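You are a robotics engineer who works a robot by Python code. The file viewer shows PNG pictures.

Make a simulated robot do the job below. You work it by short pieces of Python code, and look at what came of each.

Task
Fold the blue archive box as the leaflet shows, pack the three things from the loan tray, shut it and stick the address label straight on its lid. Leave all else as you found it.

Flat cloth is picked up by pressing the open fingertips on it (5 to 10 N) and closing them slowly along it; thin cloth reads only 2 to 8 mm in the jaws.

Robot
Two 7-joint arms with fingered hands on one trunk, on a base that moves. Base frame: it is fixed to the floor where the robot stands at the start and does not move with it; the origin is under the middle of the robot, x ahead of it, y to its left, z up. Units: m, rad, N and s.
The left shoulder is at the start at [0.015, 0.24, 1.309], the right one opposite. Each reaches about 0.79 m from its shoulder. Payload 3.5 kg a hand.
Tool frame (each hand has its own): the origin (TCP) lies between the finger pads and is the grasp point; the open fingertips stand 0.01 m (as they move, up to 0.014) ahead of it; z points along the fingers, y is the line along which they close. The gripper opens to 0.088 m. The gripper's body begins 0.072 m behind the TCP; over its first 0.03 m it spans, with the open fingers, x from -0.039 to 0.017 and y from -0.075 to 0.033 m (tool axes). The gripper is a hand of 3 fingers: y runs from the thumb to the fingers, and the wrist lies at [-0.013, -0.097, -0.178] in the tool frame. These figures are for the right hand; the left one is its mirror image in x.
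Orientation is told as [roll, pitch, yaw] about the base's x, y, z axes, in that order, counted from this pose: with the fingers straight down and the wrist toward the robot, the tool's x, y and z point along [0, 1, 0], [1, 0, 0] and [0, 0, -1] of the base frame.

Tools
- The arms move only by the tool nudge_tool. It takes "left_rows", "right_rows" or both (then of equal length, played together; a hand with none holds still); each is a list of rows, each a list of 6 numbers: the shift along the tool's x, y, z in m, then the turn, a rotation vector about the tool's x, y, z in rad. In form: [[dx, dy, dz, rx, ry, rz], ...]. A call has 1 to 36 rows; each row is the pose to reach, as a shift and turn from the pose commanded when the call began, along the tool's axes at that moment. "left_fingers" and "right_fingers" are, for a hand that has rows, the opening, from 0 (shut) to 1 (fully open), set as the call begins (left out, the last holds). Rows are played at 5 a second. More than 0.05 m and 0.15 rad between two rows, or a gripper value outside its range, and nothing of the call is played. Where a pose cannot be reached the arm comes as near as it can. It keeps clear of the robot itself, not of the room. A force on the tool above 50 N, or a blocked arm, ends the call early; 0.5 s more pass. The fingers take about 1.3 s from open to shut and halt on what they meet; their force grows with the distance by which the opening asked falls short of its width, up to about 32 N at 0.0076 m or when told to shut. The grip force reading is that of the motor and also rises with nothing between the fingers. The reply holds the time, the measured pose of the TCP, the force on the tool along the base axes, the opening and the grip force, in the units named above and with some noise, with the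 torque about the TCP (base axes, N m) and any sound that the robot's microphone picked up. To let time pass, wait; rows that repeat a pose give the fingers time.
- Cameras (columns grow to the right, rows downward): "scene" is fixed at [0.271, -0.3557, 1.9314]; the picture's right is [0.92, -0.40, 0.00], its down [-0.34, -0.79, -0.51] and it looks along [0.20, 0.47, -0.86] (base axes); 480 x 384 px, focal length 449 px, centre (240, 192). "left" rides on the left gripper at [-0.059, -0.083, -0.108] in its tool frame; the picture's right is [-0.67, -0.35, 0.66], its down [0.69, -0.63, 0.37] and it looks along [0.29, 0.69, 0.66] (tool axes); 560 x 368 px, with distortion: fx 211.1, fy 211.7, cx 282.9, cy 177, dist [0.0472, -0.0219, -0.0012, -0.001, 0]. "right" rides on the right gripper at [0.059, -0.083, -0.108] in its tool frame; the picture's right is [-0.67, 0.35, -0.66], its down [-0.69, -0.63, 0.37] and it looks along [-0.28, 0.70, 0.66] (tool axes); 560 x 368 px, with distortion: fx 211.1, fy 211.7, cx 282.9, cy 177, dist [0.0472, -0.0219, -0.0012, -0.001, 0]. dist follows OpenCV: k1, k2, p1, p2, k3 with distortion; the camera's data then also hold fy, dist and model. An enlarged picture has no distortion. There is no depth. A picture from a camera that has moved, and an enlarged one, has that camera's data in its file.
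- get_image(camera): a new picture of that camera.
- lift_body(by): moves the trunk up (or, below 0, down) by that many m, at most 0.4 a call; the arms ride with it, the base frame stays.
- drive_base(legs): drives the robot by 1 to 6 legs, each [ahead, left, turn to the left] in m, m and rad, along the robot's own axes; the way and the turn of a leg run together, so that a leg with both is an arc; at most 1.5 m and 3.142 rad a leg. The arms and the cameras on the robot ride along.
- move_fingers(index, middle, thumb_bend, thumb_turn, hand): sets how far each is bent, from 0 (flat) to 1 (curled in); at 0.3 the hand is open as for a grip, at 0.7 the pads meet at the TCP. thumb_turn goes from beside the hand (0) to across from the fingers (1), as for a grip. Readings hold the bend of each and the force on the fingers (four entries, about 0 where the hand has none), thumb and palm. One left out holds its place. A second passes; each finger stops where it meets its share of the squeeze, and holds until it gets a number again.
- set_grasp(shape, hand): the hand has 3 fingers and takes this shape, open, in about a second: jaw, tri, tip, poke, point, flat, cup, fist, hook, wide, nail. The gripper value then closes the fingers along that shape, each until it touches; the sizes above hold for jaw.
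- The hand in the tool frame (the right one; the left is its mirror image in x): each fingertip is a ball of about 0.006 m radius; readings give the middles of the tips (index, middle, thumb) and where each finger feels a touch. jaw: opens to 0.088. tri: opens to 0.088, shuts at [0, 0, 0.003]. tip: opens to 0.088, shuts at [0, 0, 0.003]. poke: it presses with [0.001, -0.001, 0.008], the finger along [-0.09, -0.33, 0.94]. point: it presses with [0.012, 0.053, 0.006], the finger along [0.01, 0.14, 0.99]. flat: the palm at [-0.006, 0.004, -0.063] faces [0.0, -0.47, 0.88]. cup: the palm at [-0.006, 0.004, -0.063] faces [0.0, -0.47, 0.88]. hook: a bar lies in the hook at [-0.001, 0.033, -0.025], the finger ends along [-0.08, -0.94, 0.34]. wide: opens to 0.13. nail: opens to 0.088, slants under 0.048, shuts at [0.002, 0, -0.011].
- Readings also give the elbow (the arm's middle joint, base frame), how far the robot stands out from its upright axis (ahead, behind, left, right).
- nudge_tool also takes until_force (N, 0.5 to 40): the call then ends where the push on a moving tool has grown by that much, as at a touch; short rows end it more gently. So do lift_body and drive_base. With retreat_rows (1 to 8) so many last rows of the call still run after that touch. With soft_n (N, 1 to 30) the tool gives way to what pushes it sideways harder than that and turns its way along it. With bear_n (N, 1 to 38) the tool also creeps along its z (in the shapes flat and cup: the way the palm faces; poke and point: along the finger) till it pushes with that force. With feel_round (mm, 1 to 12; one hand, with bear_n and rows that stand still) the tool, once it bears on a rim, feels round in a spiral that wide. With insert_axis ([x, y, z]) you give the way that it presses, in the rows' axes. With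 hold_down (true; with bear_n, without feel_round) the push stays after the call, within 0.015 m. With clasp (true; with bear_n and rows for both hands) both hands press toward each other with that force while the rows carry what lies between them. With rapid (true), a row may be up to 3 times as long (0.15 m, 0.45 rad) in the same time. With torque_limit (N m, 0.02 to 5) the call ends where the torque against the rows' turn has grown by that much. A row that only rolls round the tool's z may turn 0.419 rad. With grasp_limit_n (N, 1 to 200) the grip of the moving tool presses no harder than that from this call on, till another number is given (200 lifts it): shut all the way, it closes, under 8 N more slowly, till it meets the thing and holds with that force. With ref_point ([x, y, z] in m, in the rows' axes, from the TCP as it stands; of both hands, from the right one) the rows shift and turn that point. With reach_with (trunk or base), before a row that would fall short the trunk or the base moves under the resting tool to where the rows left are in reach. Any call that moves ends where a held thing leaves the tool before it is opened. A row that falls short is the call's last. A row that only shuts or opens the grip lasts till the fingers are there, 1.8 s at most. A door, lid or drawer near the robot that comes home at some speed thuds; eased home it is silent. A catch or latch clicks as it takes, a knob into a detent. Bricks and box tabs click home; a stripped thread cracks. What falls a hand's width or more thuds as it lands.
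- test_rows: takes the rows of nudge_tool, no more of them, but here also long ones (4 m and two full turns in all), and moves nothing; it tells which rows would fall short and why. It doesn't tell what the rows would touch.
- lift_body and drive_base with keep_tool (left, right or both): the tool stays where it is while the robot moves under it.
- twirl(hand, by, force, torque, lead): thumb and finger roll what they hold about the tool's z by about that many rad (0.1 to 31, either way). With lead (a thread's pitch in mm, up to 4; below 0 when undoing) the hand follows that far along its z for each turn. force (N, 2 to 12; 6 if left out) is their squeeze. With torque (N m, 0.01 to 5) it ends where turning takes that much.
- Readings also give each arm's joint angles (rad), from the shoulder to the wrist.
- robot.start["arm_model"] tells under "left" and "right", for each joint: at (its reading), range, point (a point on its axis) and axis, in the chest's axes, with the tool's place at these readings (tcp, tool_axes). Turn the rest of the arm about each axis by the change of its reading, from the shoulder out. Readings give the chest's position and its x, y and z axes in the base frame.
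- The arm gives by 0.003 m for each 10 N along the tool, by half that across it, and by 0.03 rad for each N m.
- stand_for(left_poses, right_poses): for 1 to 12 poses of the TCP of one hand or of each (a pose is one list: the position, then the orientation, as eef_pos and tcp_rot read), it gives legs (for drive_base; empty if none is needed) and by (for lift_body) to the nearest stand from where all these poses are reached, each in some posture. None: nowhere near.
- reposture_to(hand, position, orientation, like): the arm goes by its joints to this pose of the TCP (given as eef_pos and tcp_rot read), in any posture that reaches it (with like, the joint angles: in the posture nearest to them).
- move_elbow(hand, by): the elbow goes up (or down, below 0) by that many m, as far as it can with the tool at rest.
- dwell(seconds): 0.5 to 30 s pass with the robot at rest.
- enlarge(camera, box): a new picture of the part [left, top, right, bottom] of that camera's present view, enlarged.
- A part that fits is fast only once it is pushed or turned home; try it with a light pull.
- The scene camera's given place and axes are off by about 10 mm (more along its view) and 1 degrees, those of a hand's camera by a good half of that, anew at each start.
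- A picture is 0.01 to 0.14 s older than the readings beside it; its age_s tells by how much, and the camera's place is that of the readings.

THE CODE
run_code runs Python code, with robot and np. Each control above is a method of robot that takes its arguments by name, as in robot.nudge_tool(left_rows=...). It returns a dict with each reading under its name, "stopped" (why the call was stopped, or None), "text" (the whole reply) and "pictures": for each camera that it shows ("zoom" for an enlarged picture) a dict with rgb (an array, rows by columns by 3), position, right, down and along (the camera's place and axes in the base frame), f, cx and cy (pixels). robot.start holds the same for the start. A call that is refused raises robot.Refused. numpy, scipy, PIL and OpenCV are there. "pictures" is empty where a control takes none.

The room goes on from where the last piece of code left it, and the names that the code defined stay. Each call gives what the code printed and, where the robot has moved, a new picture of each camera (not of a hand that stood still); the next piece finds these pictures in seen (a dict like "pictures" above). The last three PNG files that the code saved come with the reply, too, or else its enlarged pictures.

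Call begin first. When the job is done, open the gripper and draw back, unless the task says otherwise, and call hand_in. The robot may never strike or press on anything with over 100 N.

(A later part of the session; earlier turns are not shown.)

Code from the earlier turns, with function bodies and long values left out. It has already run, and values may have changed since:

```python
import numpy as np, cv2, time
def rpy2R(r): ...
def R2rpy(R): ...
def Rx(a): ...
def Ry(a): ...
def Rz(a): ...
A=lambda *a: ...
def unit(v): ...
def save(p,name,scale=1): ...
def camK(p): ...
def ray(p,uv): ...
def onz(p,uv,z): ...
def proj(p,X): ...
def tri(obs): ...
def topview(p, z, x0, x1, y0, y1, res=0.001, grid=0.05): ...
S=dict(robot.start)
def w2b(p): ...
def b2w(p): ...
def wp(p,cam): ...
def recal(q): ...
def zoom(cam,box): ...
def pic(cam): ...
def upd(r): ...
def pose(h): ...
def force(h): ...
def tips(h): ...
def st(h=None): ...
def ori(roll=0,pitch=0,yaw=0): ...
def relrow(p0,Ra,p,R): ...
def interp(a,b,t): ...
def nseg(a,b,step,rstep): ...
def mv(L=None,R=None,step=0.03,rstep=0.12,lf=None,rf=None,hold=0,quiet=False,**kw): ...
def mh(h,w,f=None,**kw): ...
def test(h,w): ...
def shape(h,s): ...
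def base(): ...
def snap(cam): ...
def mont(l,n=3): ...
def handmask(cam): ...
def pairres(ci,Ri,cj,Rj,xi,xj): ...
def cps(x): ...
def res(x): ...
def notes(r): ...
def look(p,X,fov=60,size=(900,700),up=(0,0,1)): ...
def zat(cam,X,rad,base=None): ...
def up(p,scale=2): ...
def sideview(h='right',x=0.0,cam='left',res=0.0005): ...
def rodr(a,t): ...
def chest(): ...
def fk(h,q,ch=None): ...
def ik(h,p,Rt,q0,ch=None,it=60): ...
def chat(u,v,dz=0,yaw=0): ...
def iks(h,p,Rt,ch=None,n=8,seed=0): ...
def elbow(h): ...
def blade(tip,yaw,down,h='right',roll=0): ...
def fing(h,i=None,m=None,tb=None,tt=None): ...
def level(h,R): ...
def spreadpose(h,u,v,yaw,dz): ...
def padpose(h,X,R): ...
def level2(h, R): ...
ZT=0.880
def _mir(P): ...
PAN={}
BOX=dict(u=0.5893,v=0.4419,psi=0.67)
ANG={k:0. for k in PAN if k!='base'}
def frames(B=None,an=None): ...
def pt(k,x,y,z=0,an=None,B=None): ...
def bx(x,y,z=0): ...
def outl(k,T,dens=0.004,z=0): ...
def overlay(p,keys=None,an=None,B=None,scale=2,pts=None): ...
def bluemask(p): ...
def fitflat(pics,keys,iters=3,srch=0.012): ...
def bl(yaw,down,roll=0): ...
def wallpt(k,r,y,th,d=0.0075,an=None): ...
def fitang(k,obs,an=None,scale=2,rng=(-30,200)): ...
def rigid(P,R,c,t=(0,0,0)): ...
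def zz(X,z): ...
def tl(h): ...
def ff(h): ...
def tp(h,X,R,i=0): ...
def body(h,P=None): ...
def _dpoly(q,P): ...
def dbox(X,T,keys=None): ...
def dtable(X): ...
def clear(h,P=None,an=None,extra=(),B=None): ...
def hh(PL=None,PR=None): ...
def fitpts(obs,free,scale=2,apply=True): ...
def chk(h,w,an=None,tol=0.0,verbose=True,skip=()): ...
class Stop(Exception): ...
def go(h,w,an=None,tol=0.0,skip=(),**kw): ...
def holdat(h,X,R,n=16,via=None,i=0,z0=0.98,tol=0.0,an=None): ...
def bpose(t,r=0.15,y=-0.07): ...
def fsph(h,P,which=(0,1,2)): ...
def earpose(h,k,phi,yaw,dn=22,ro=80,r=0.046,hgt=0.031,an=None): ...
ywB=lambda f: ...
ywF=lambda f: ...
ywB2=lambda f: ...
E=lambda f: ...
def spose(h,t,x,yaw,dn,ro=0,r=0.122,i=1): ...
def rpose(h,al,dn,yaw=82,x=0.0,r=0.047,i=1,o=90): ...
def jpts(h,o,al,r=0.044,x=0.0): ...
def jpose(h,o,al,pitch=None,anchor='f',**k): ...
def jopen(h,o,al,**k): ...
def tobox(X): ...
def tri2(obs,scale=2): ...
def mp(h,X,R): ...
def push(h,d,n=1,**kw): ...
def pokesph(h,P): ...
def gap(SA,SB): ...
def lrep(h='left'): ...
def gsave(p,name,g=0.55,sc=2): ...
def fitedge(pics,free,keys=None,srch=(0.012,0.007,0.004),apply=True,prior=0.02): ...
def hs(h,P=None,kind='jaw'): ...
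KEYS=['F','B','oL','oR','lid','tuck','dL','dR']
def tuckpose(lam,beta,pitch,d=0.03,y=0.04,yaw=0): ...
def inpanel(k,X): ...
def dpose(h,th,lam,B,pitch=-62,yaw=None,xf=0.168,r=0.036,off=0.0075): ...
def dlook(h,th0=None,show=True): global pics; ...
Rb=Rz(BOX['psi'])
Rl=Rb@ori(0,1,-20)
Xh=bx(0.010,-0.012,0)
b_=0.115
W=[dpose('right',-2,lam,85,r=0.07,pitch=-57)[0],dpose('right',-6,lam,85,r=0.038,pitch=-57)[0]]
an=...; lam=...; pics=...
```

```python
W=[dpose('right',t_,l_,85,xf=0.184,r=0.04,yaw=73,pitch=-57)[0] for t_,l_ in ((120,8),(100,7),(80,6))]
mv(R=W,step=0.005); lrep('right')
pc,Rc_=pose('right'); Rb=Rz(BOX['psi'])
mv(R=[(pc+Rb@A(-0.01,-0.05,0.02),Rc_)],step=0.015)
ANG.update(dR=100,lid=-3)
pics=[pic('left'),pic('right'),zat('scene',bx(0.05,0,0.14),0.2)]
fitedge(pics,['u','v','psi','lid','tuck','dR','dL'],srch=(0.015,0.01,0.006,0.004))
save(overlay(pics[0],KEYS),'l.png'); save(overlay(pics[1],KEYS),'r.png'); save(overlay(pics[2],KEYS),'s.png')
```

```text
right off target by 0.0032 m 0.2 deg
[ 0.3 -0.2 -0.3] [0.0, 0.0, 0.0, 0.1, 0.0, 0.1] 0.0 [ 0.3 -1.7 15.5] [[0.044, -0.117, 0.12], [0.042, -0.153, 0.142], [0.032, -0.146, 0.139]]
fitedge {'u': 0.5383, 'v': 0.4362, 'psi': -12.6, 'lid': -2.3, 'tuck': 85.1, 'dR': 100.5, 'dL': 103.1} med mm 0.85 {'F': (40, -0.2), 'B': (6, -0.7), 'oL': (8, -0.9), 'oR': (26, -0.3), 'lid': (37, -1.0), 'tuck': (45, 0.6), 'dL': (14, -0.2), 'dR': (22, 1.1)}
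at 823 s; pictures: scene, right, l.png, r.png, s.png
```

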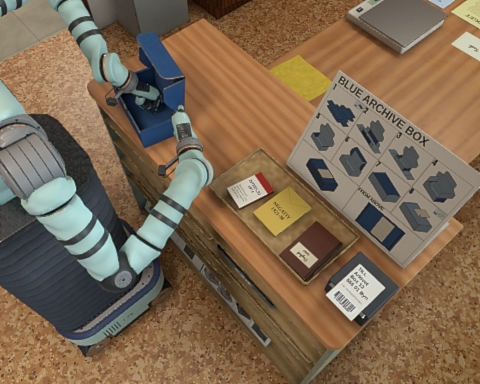

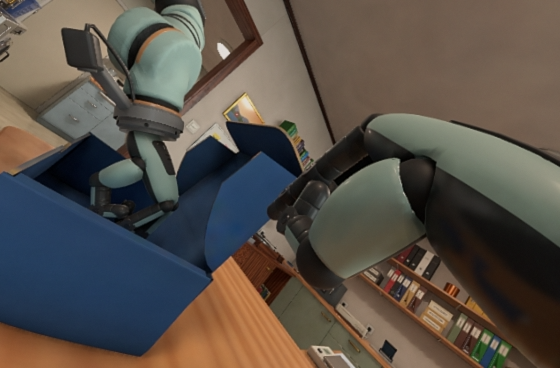

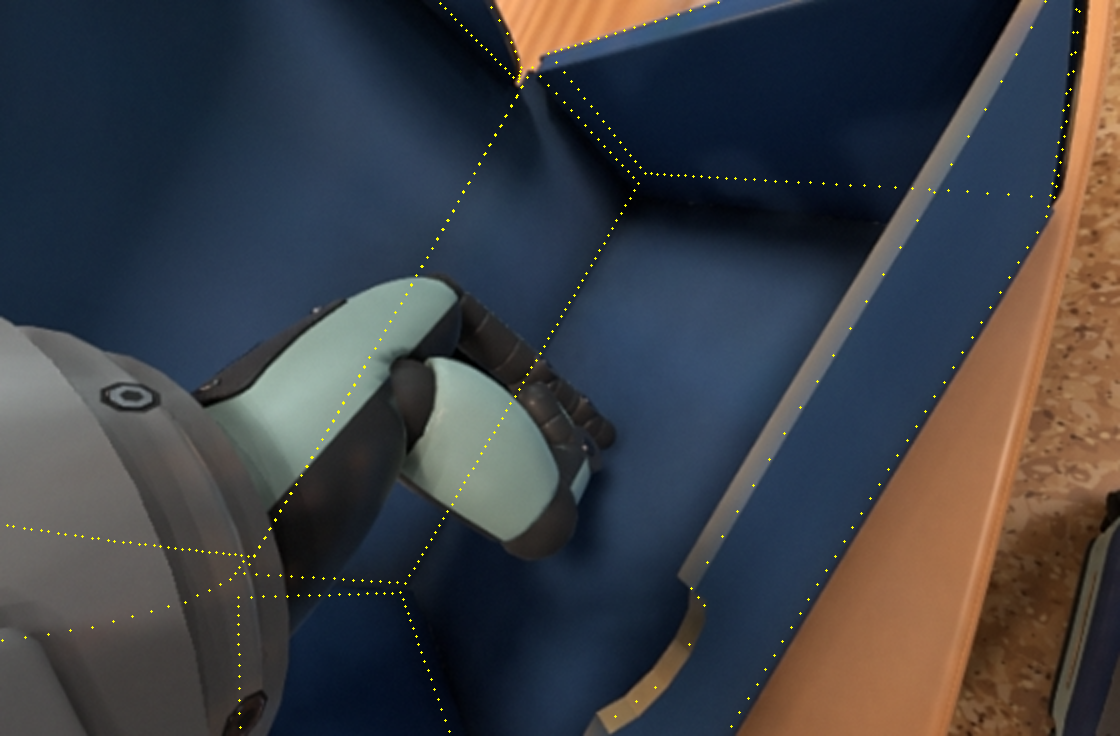

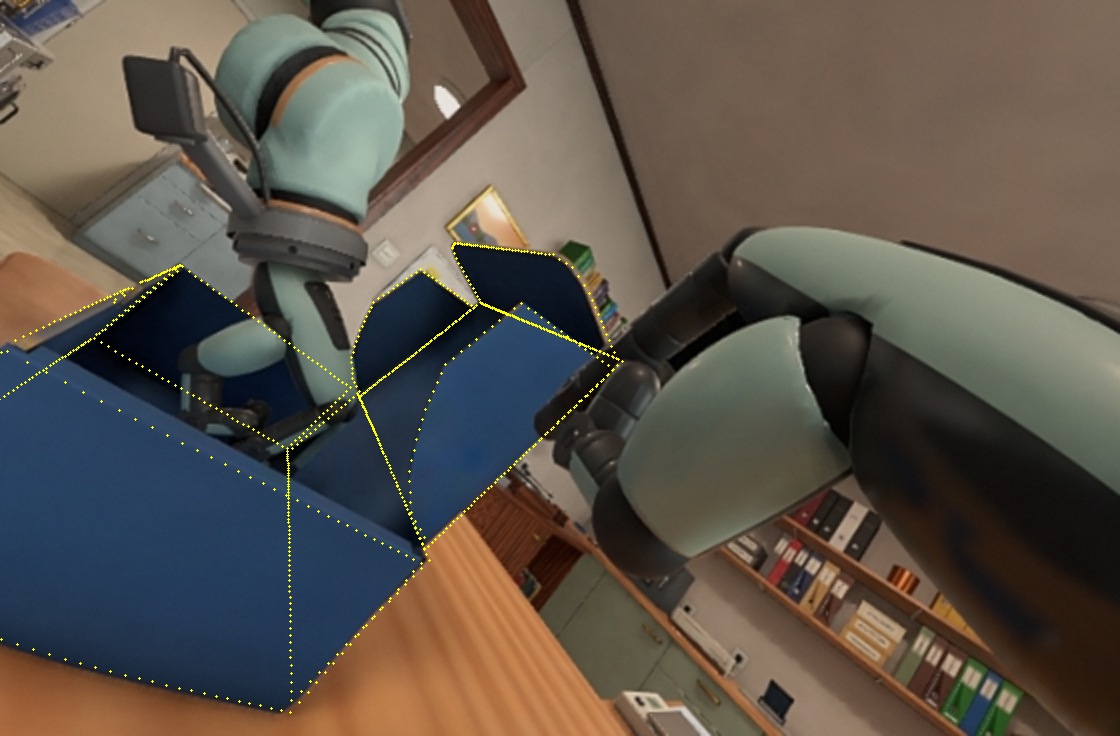

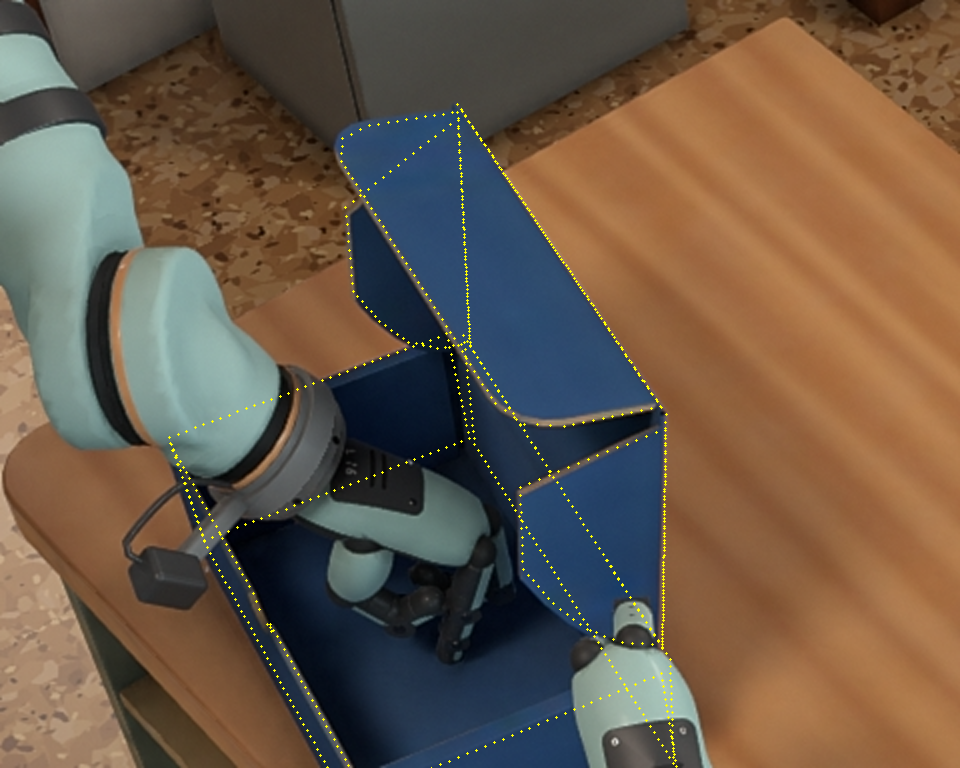

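```python
go('right',[(bx(0.02,-0.21,0.17),Rb@ori(0,-30,70))],step=0.025)
r=push('left',(0,0,0.012),3,hold=1)
Rl=Rb@ori(0,-6,-12)
W=[tp('left',bx(0.008,-0.04,0.02),Rl),tp('left',bx(0.028,-0.04,0.02),Rl)]
for w in W: print(clear('left',w,extra=pokesph('left',w))[:3])
mv(L=W,step=0.006); lrep()
mv(L=tp('left',bx(0.068,-0.035,0.02),Rl),step=0.003,until_force=4); lrep()
pc,Rc_=pose('left')
mv(L=(pc+A(-0.02,0.0,0.005),Rc_),step=0.008)
BOX['u']+=0.028; BOX['psi']+=8
pics=[pic('left'),pic('right'),zat('scene',bx(0.05,0,0.14),0.2)]
fitedge(pics,['u','v','psi'],srch=(0.025,0.015,0.01,0.006))
fitedge(pics,['u','v','psi','lid','tuck','dR','dL'],srch=(0.008,0.006,0.004))
save(overlay(pics[1],KEYS),'r.png'); save(overlay(pics[2],KEYS),'s.png')
```

```text
[(0.014, 'flange', 'F'), (0.026, 'pk7', 'F'), (0.027, 'pk0', 'base')]
[(0.008, 'pk3', 'B'), (0.013, 'pk4', 'lid'), (0.017, 'knM', 'lid')]
[-0.1 -0.5  0.2] [0.1, 0.0, 0.0, 0.1, 0.1, 0.0] 0.0 [-0.5 -0.2 -0.4] [[0.028, -0.042, 0.021], [0.021, -0.031, 0.063], [0.02, -0.043, 0.059]]
[-0.6  0.2 -0.1] [0.0, 0.3, 0.0, 0.1, 0.0, 0.1] 0.0 [ 0.3  0.1 -0.3] [[0.069, -0.033, 0.02], [0.063, -0.022, 0.061], [0.062, -0.034, 0.058]]
fitedge {'u': 0.5667, 'v': 0.4302, 'psi': -8.1} med mm 0.80 {'F': (51, 0.1), 'B': (12, -1.4), 'oL': (16, -1.0), 'oR': (37, 0.1), 'lid': (45, -1.0), 'tuck': (29, 0.6), 'dL': (22, 2.2), 'dR': (16, 1.0)}
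fitedge {'u': 0.5664, 'v': 0.4299, 'psi': -7.8, 'lid': -2.5, 'tuck': 85.4, 'dR': 164.6, 'dL': 107.4} med mm 0.70 {'F': (40, -0.1), 'B': (12, -0.9), 'oL': (16, -0.6), 'oR': (43, 0.4), 'lid': (40, -0.8), 'tuck': (28, 0.9), 'dL': (20, 0.3), 'dR': (17, -0.0)}
at 833 s; pictures: scene, right, left, r.png, s.png
```

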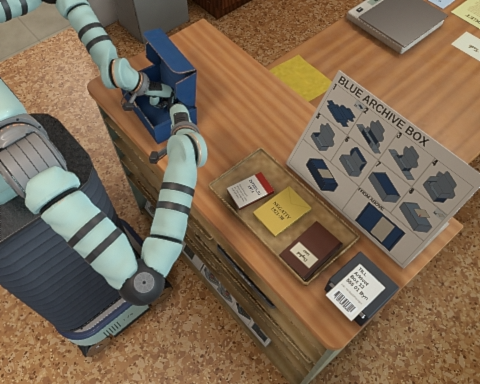

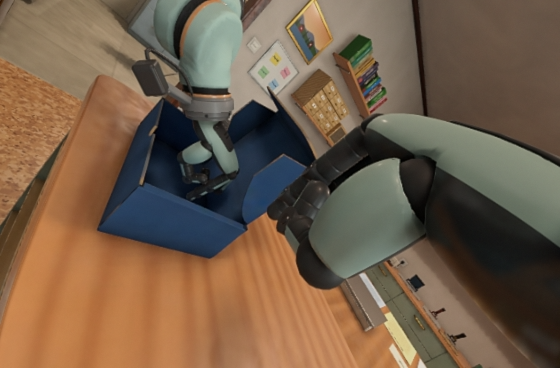

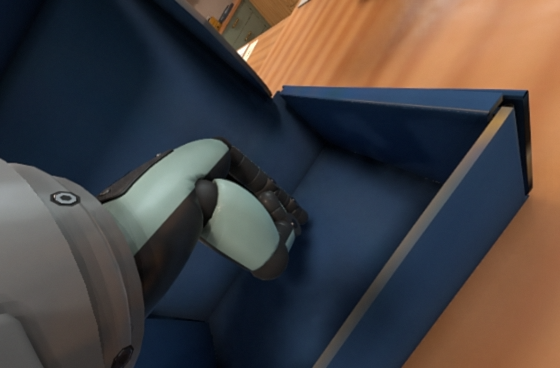

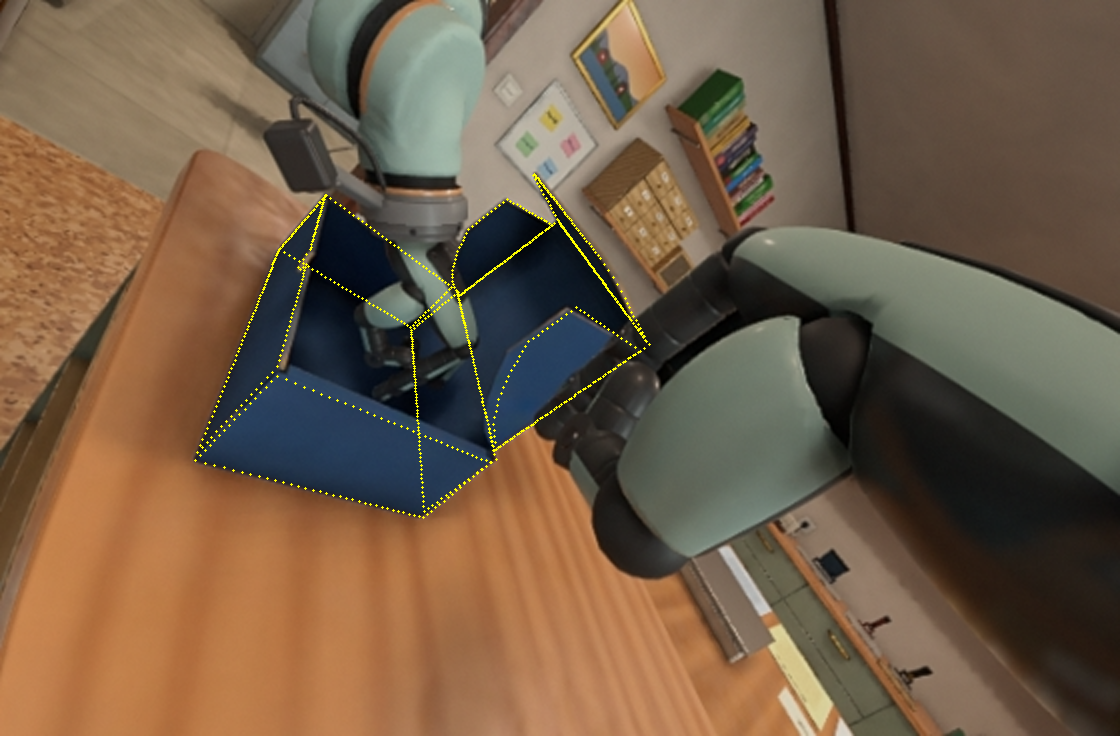

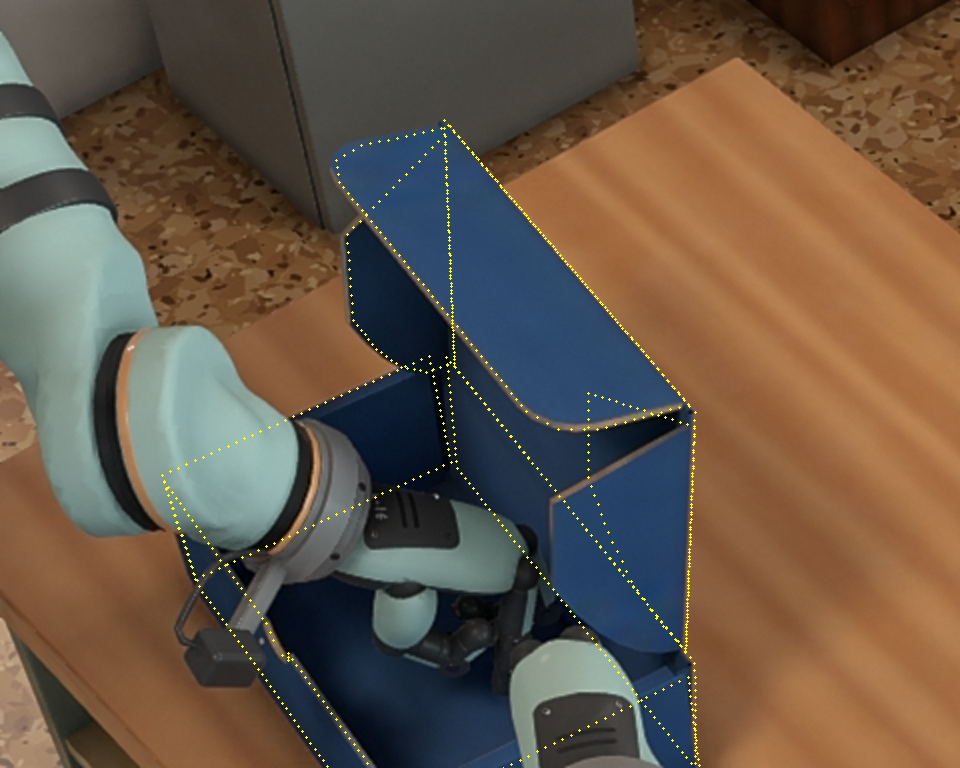

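```python
ANG.update(dR=100,dL=104)
Rb=Rz(BOX['psi'])
W=[tp('left',bx(0.0,-0.01,0.055),Rb@ori(0,-3,-18)),tp('left',bx(-0.02,0.0,0.10),Rb@ori(0,0,-25)),tp('left',bx(-0.04,0.12,0.125),Rb@ori(0,-5,-45)),tp('left',bx(-0.03,0.21,0.16),Rb@ori(0,-5,-60))]
for w in W: print(clear('left',w,extra=pokesph('left',w))[:2])
go('left',W,step=0.02)
shape('right','jaw'); shape('left','jaw')
zl=zoom('scene',[280,130,480,275]); save(zl,'leaf.png',2)
zt=zoom('scene',[200,140,370,290]); save(zt,'tray.png',2)
save(topview(zt,ZT+0.015,0.48,0.76,-0.31,0.15,res=0.0005,grid=0.02),'top.png')
st()
```

```text
[(0.033, 'pk7', 'F'), (0.037, 'pk3', 'lid')]
[(0.033, 'knM', 'tuck'), (0.037, 'knI', 'tuck')]
[(0.037, 'pk3', 'dL'), (0.043, 'pk4', 'dL')]
[(0.103, 'pk3', 'tuck'), (0.105, 'pk4', 'tuck')]
left p [0.5682 0.6439 1.0434] rpy [  0.3  -4.9 -67.8] F [ 0.4  0.9 -0.3] w 0.08 g 0.1 ff [0.0, 0.0, 0.1, 0.1, 0.0, 0.0]
right p [0.5131 0.2275 1.0519] rpy [  0.2 -30.3  57.2] F [ 0.9 -0.2 -0.3] w 0.0858 g 0.0 ff [0.0, 0.0, 0.0, 0.1, 0.0, 0.0]
at 839 s; pictures: scene, right, left, leaf.png, tray.png, top.png
```

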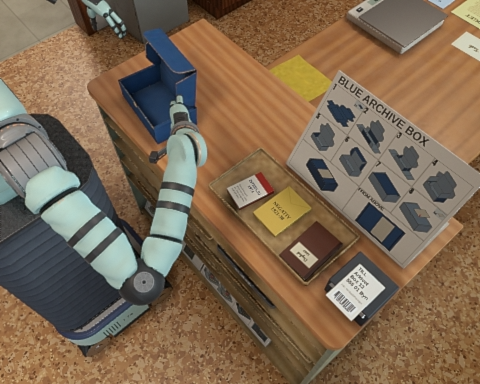

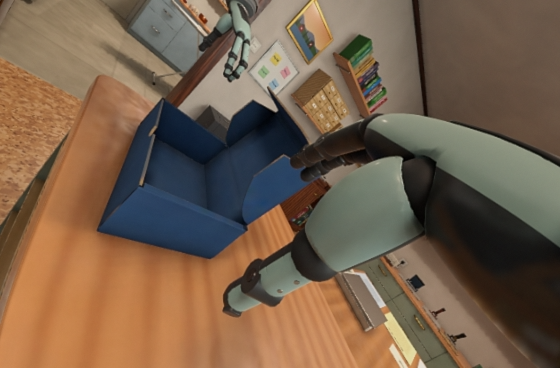

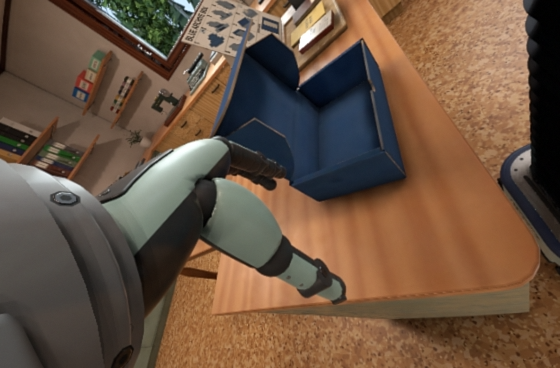

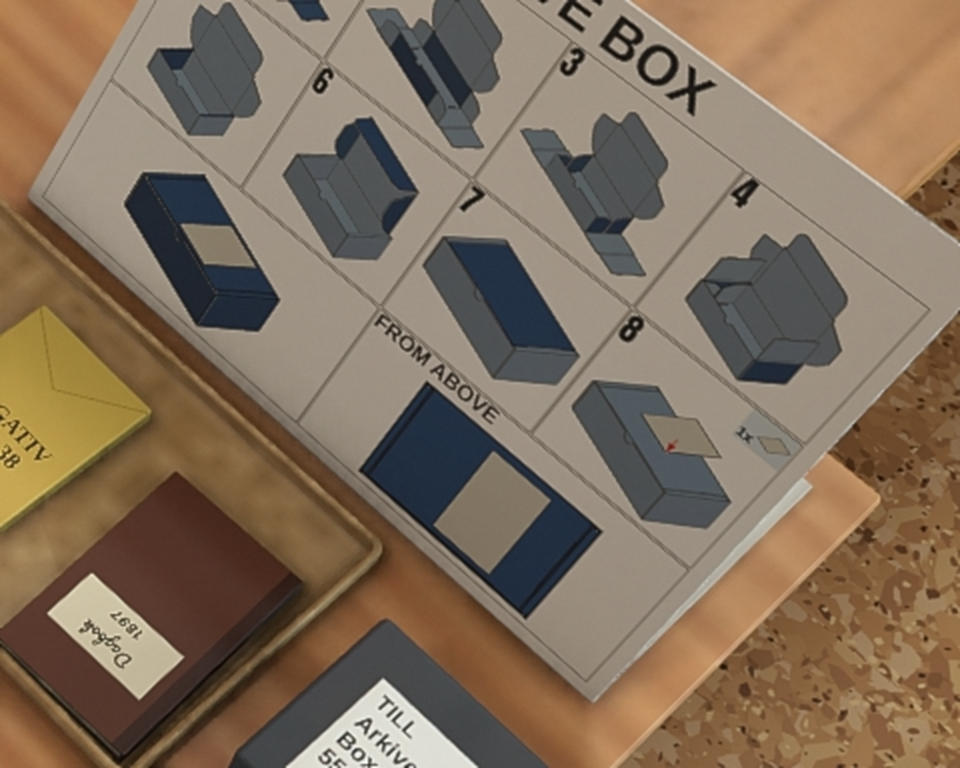

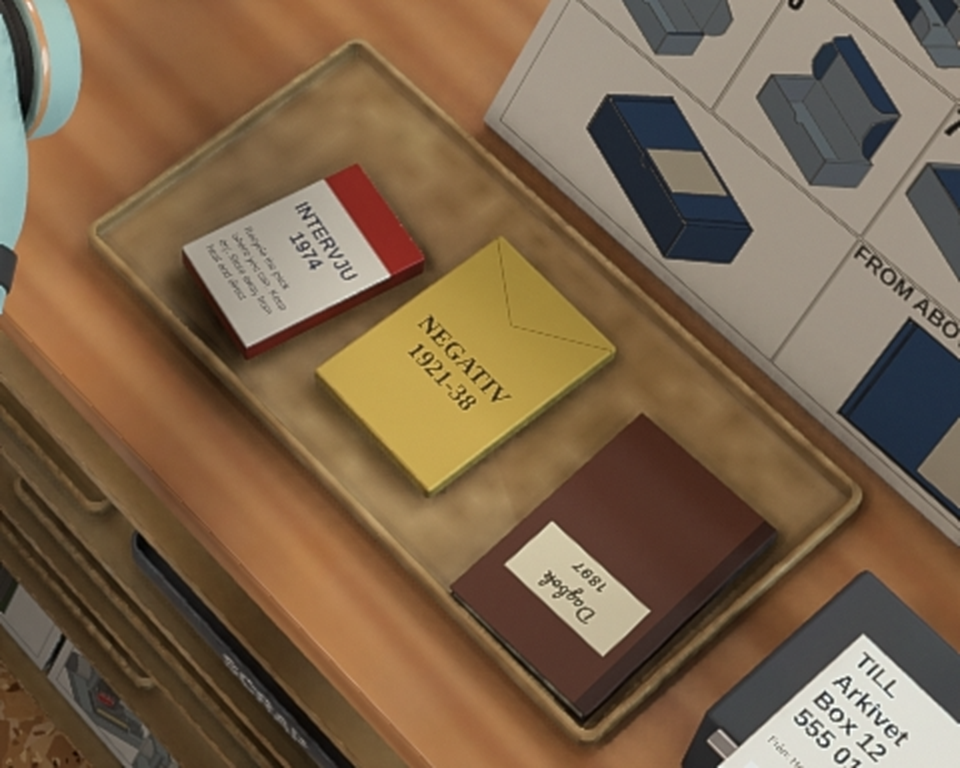

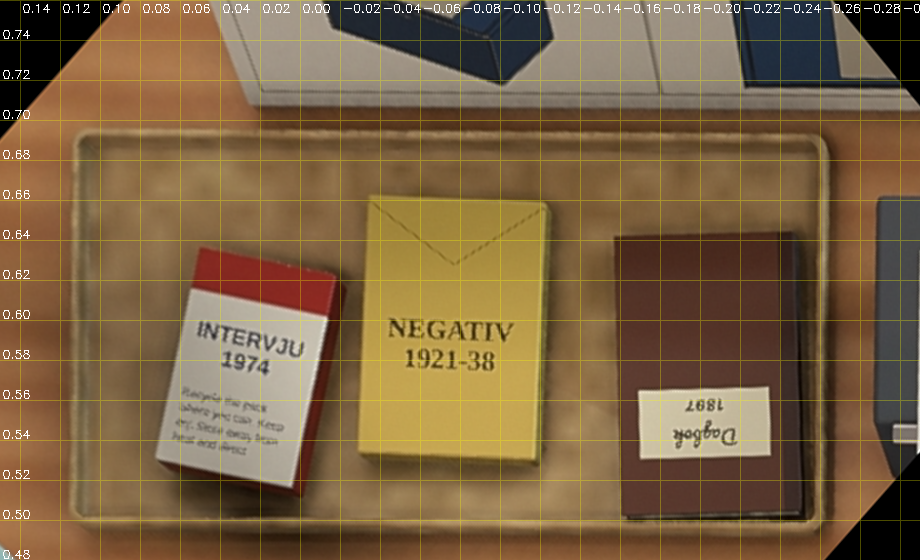

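```python
print(base(),chest()[0],S['stands out'],S['trunk travel left (down, up)'])
dz=chest()[0][2]-1.309
tg={'book':(A(0.573,-0.192,0.893),ori(0,0,91)),'bookup':(A(0.573,-0.192,0.98),ori(0,0,91)),'env':(A(0.597,-0.072,0.89),ori(0,0,88)),'cas':(A(0.577,0.033,0.893),ori(0,0,79)),
    'mid':(A(0.52,0.2,1.0),ori(0,0,30)),'pre':(bx(-0.03,0,0.10),ori(0,0,-8)),'box':(bx(0,0,0.012),ori(0,0,-8))}
for v in (0.30,0.26,0.22,0.18):
    for dz_ in (dz,dz-0.05):
        print(v,round(dz_,2),{k:[round(float(s[0]),2) for s in iks('right',*P,ch=chat(0.13,v,dz_),n=3)[:1]] for k,P in tg.items()})
```

```text
(array([0.1305, 0.4363]), np.float64(-0.12264633532673841)) [0.1192 0.4337 1.2319] [0.476, 0.25, 0.563, 0.584] [-0.309, 0.146]
0.3 -0.08 {'book': [0.54], 'bookup': [0.39], 'env': [0.66], 'cas': [0.94], 'mid': [0.27], 'pre': [0.44], 'box': [0.37]}
0.3 -0.13 {'book': [0.5], 'bookup': [0.23], 'env': [0.57], 'cas': [0.86], 'mid': [0.23], 'pre': [0.45], 'box': [0.41]}
0.26 -0.08 {'book': [0.6], 'bookup': [0.39], 'env': [0.73], 'cas': [0.95], 'mid': [0.31], 'pre': [0.3], 'box': [0.23]}
0.26 -0.13 {'book': [0.48], 'bookup': [0.25], 'env': [0.64], 'cas': [0.87], 'mid': [0.28], 'pre': [0.35], 'box': [0.27]}
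0.22 -0.08 {'book': [0.61], 'bookup': [0.41], 'env': [0.8], 'cas': [0.91], 'mid': [0.38], 'pre': [0.16], 'box': [0.05]}
0.22 -0.13 {'book': [0.5], 'bookup': [0.29], 'env': [0.72], 'cas': [0.84], 'mid': [0.35], 'pre': [0.2], 'box': [0.11]}
0.18 -0.08 {'book': [0.63], 'bookup': [0.45], 'env': [0.88], 'cas': [0.9], 'mid': [0.46], 'pre': [], 'box': []}
0.18 -0.13 {'book': [0.53], 'bookup': [0.34], 'env': [0.79], 'cas': [0.82], 'mid': [0.43], 'pre': [0.03], 'box': []}
at 839 s; pictures: none, as the robot has not moved
```

```python
r=upd(robot.drive_base(legs=[[0,-0.15,0]],keep_tool='left')); print(notes(r)); print(base()); st()
go('right',[(A(0.56,0.03,1.0),ori(0,-15,80))],step=0.025)
pr1=pic('right'); save(pr1,'r.png',2)
st('right')
```

```text
(array([0.1295, 0.2891]), np.float64(0.22112834175175777))
left p [0.5677 0.6458 1.0442] rpy [  0.3  -4.9 -67.8] F [ 0.3 -0.3 -0.6] w 0.0828 g 0.1 ff [0.1, 0.1, 0.1, 0.0, 0.1, 0.0]
right p [0.5139 0.0797 1.052 ] rpy [  0.2 -30.3  57.2] F [-1.4 -0.3  0.5] w 0.0858 g 0.0 ff [0.1, 0.0, 0.1, 0.1, 0.0, 0.0]
right p [0.5609 0.0306 0.9995] rpy [  0.1 -15.4  80.1] F [ 0.5  0.7 -0.2] w 0.0858 g 0.1 ff [0.0, 0.0, 0.0, 0.1, 0.1, 0.0]
at 845 s; pictures: scene, right, r.png
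```

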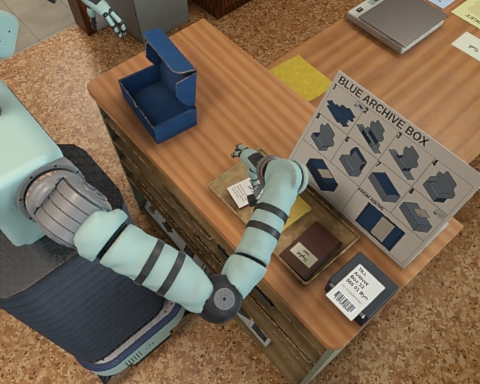

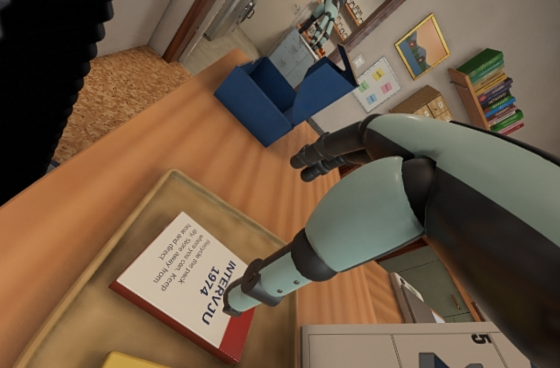

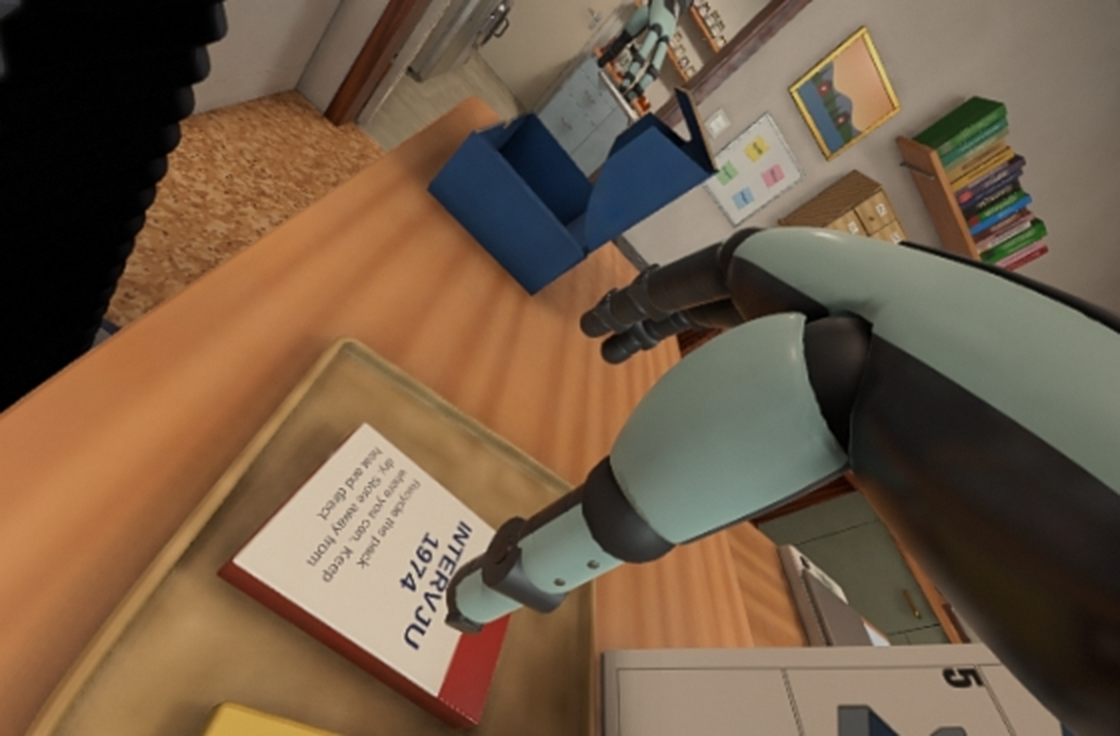

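```python
go('right',[(A(0.56,-0.10,0.985),ori(0,-3,88))],step=0.025)
pr2=pic('right'); save(pr2,'r2.png',2)
go('right',[(A(0.555,-0.225,0.975),ori(0,-3,88))],step=0.025)
pr3=pic('right'); save(pr3,'r3.png',2); st('right')
```

```text
right off target by 0.0033 m 0.4 deg
right p [ 0.5566 -0.2226  0.9745] rpy [ 0.1 -3.  88.1] F [-0.5  0.1 -0.9] w 0.0858 g 0.1 ff [0.0, 0.0, 0.1, 0.0, 0.0, 0.0]
at 848 s; pictures: scene, right, r2.png, r3.png
```

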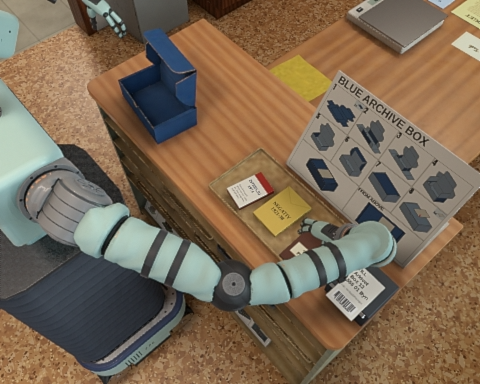

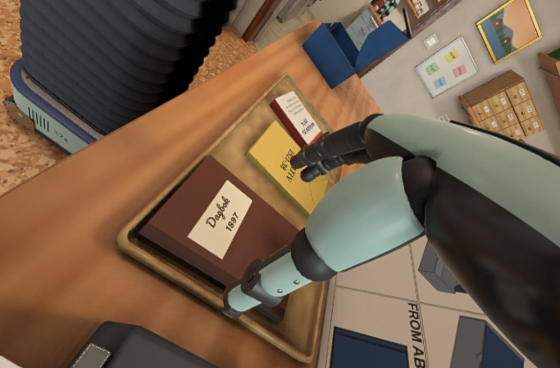

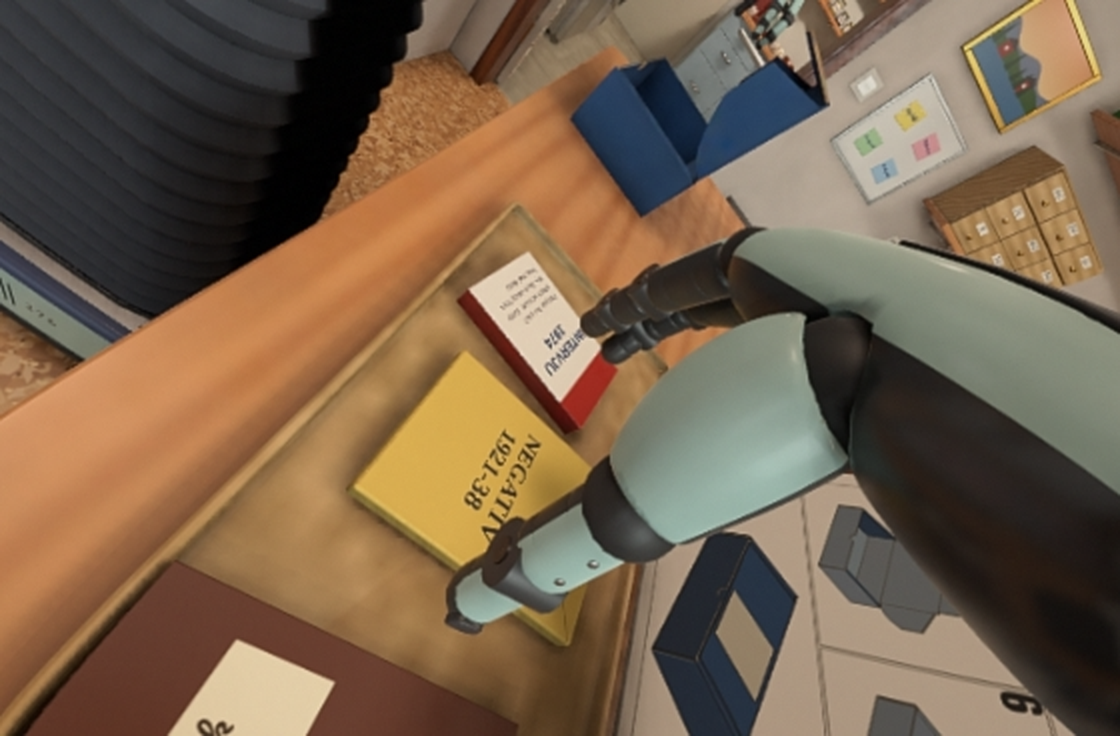

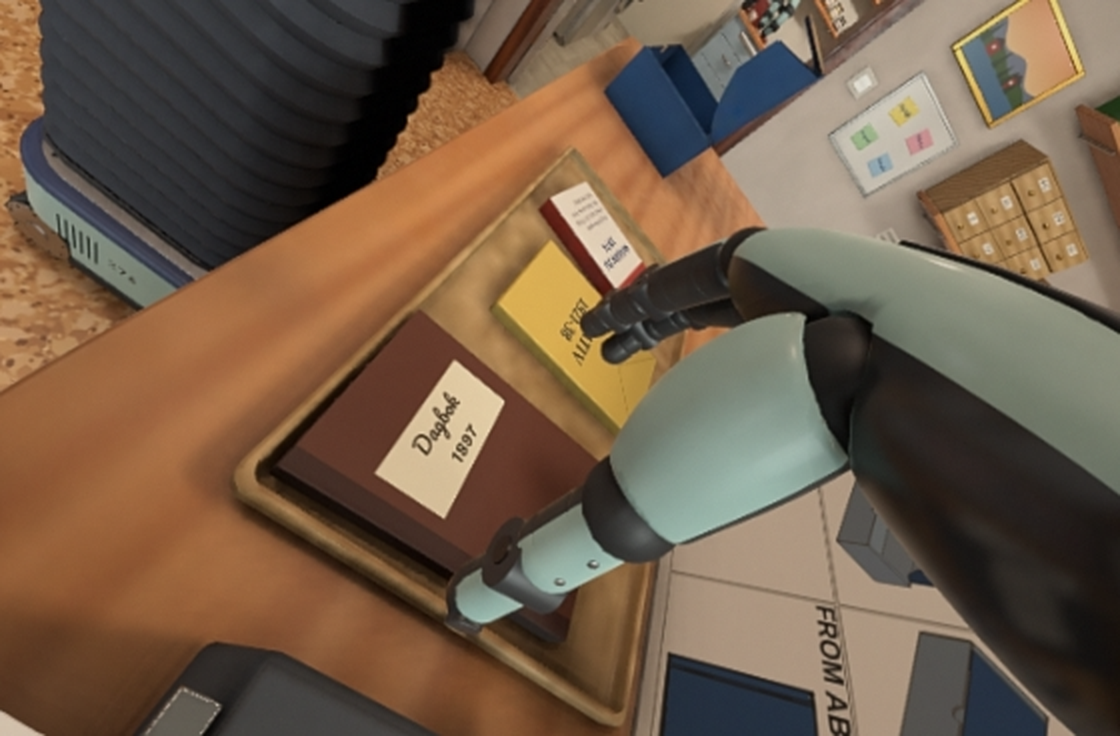

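```python
def tw(obs,scale=2):
    X,e=tri([(p,(np.array(uv)+.5)/scale-.5) for p,uv in obs]); return np.round(X,4),np.round(np.array(e)*1000,1)
pts={'book FL':[(pr2,(175,561)),(pr3,(418,309)),(zt,(451,590))],
'book FR':[(pr3,(278,465)),(zt,(583,714))],
'book BR':[(pr3,(564,641)),(zt,(777,528))],
'book BL':[(pr2,(517,724)),(zt,(642,413))],
'lab1':[(pr2,(237,640)),(pr3,(454,359)),(zt,(504,565))],
'lab2':[(pr2,(334,682)),(pr3,(504,401)),(zt,(554,521))],
'lab3':[(pr3,(443,518)),(zt,(650,611))],
'lab4':[(pr3,(375,471)),(zt,(604,655))],
'env FL':[(pr2,(464,351)),(pr3,(551,241)),(zt,(317,372)),(pr1,(219,704))],
'env FR':[(pr2,(354,484)),(pr3,(497,302)),(zt,(428,489))],
'env BR':[(pr2,(569,641)),(zt,(614,348))],
'env FRb':[(pr2,(350,493)),(pr3,(492,310)),(zt,(427,496))],
'cas FL':[(pr1,(365,423)),(pr2,(527,252)),(pr3,(585,181)),(zt,(182,248))],
'cas FR':[(pr1,(232,560)),(pr2,(467,289)),(pr3,(549,198)),(zt,(247,346))],
'cas BR':[(pr1,(476,724)),(pr2,(578,427)),(zt,(424,257))],
'cas FRb':[(pr1,(218,574)),(pr2,(457,302)),(pr3,(539,210)),(zt,(246,358))],
'rim FL':[(pr1,(343,342)),(pr2,(515,206)),(pr3,(572,151)),(zt,(95,232))],
'rim FR':[(pr3,(243,475)),(zt,(590,736))],
'rim BR':[(pr3,(620,717)),(zt,(857,492))]}
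XI={}
for k,o in pts.items(): XI[k],e=tw(o); print(k,XI[k],e)
z3=zoom('right',[105,190,245,310]); gsave(z3,'r.png',0.7)
```

```text
book FL [ 0.504  -0.1625  0.8922] [1.9 0.7 1.2]
book FR [ 0.5071 -0.2495  0.8864] [1.9 1.9]
book BR [ 0.6486 -0.2469  0.8904] [2.4 2.4]
book BL [ 0.6347 -0.1613  0.9094] [0.3 0.3]
lab1 [ 0.5325 -0.1717  0.8936] [2.6 0.6 2.3]
lab2 [ 0.5665 -0.1713  0.8943] [1.9 1.  1.7]
lab3 [ 0.5739 -0.2309  0.8772] [0. 0.]
lab4 [ 0.5352 -0.2347  0.8887] [1. 1.]
env FL [ 0.537  -0.03    0.8914] [1.6 0.7 1.8 1.2]
env FR [ 0.5337 -0.1155  0.8888] [1.9 0.8 1.3]
env BR [ 0.6536 -0.1256  0.9045] [1.1 1.1]
env FRb [ 0.5351 -0.1158  0.8805] [3.  0.8 2.3]
cas FL [0.5316 0.0714 0.8956] [1.1 1.3 1.  1.3]
cas FR [0.5171 0.0032 0.8956] [1.2 0.8 0.8 1.2]
cas BR [ 0.622  -0.0207  0.8988] [1.2 1.2 2.3]
cas FRb [0.5181 0.0036 0.8812] [1.7 1.5 0.6 2. ]
rim FL [0.5055 0.1147 0.8858] [0.7 0.8 0.3 0.1]
rim FR [ 0.5009 -0.2593  0.8903] [1.2 1.2]
rim BR [ 0.6918 -0.2604  0.8919] [2.2 2.2]
at 848 s; pictures: r.png
```

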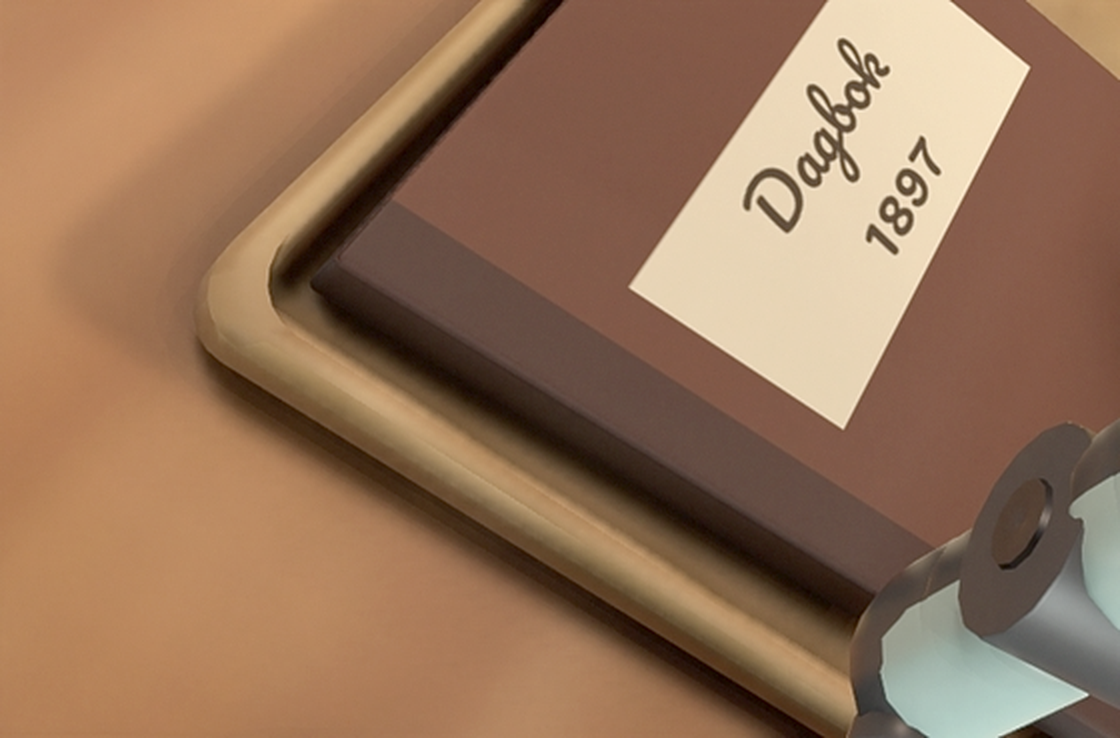

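```python
for k,o in pts.items():
    o=[x for x in o if x[0] is not zt]
    if len(o)>1: print(k,*tw(o))
print('box',tw([(pr1,(428,188)),(pr2,(571,118)),(pr3,(604,90))]),bx(-0.069,-b_-0.0015,-0.0015))
print('box',tw([(pr1,(532,295)),(pr2,(642,217)),(pr3,(664,177))]),bx(0.069,-b_-0.0015,-0.0015))
for z in (0.893,0.9):
    print(z,[np.round(onz(pr3,(np.array(uv)+.5)/2-.5,z),4) for uv in ((418,309),(292,449),(564,641))],np.round(onz(pr2,(np.array((517,724))+.5)/2-.5,z),4))
save(topview(pr3,0.898,0.48,0.72,-0.29,0.0,res=0.0004,grid=0.02),'top.png')
save(topview(pr2,0.898,0.48,0.72,-0.22,0.1,res=0.0004,grid=0.02),'top2.png')
```

```text
book FL [ 0.5045 -0.1637  0.8943] [1.1 1.1]
lab1 [ 0.5328 -0.1735  0.8957] [1.2 1.2]
lab2 [ 0.5665 -0.1725  0.8952] [1.2 1.2]
env FL [ 0.5373 -0.031   0.8924] [1.1 0.1 1.2]
env FR [ 0.5335 -0.1179  0.8914] [1. 1.]
env FRb [ 0.5352 -0.1196  0.8854] [1.2 1.2]
cas FL [0.5318 0.0697 0.897 ] [0.4 0.9 1.3]
cas FR [0.5171 0.0017 0.8967] [0.2 0.8 0.9]
cas BR [ 0.6225 -0.0217  0.8986] [0.1 0.1]
cas FRb [0.5182 0.0013 0.8832] [0.4 1.2 0.8]
rim FL [0.5054 0.1147 0.8858] [0.7 0.8 0.3]
box (array([0.4847, 0.3378, 0.8759]), array([0.1, 1.6, 1.5])) [0.4823 0.3238 0.88  ]
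box (array([0.6184, 0.3109, 0.8788]), array([0.3, 1.6, 1.3])) [0.619  0.3052 0.88  ]
0.893 [array([ 0.5034, -0.1627,  0.893 ]), array([ 0.506 , -0.2468,  0.893 ]), array([ 0.6474, -0.25  ,  0.893 ])] [ 0.6472 -0.1597  0.893 ]
0.9 [array([ 0.5034, -0.1684,  0.9   ]), array([ 0.5059, -0.2491,  0.9   ]), array([ 0.6415, -0.2521,  0.9   ])] [ 0.6418 -0.1605  0.9   ]
at 848 s; pictures: top.png, top2.png
```

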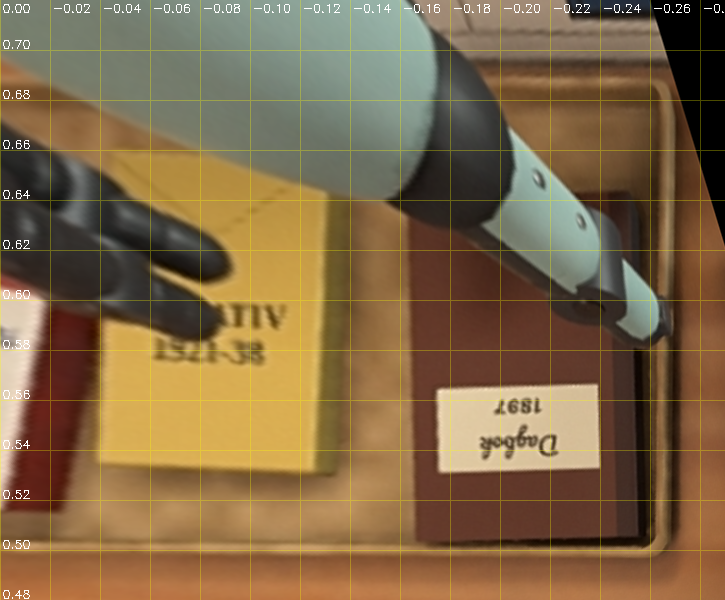

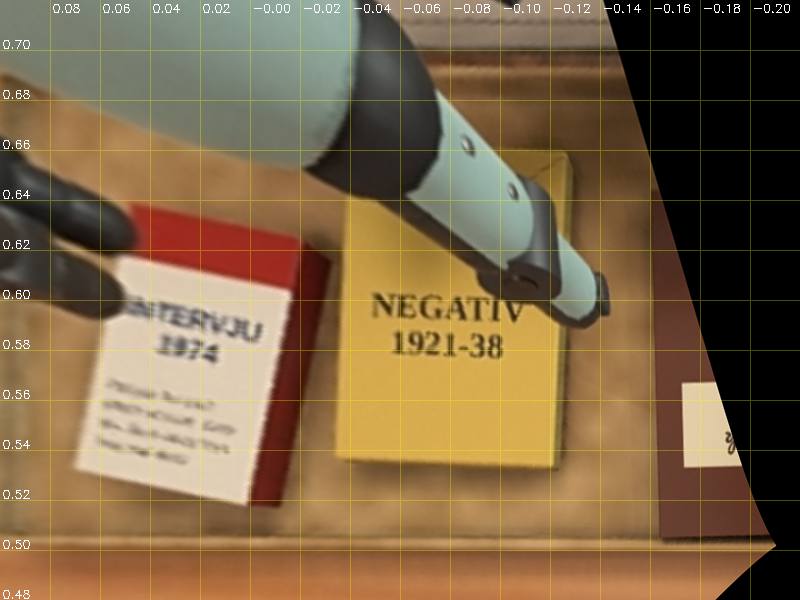

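```python
shape('right','wide'); print(S['right_width'],tl('right'))
WT={}
for f in (1.0,0.9,0.82,0.75,0.68,0.6):
    mv(R=(None,None),rf=f,hold=3,quiet=True); WT[f]=(S['right_width'],tl('right')); print(f,S['right_width'],np.round(tl('right'),4).tolist())
mv(R=(None,None),rf=0.84,hold=3,quiet=True); print(S['right_width'],np.round(tl('right'),4).tolist())
```

```text
0.1289 [[ 0.005   0.0697 -0.0115]
 [-0.0093  0.0694 -0.0095]
 [-0.0011 -0.0704 -0.0125]]
1.0 0.1291 [[0.005, 0.0697, -0.0115], [-0.0091, 0.071, -0.0113], [0.0003, -0.0706, -0.0135]]
0.9 0.118 [[0.0047, 0.0635, -0.0068], [-0.0091, 0.0637, -0.0046], [0.0004, -0.0647, -0.0082]]
0.82 0.1052 [[0.0052, 0.0585, -0.0028], [-0.0096, 0.0594, -0.0026], [0.0001, -0.0592, -0.0035]]
0.75 0.0979 [[0.0048, 0.0544, -0.0008], [-0.0096, 0.0544, 0.0015], [-0.0002, -0.055, -0.0012]]
0.68 0.0826 [[0.0054, 0.0495, 0.0022], [-0.0092, 0.0504, 0.0033], [0.0002, -0.0504, 0.0013]]
0.6 0.0765 [[0.0054, 0.045, 0.0031], [-0.0092, 0.0448, 0.0035], [0.0001, -0.0469, 0.0019]]
0.1086 [[0.0047, 0.0601, -0.0044], [-0.0094, 0.0616, -0.0039], [-0.0003, -0.06, -0.0052]]
at 860 s; pictures: scene, right
```

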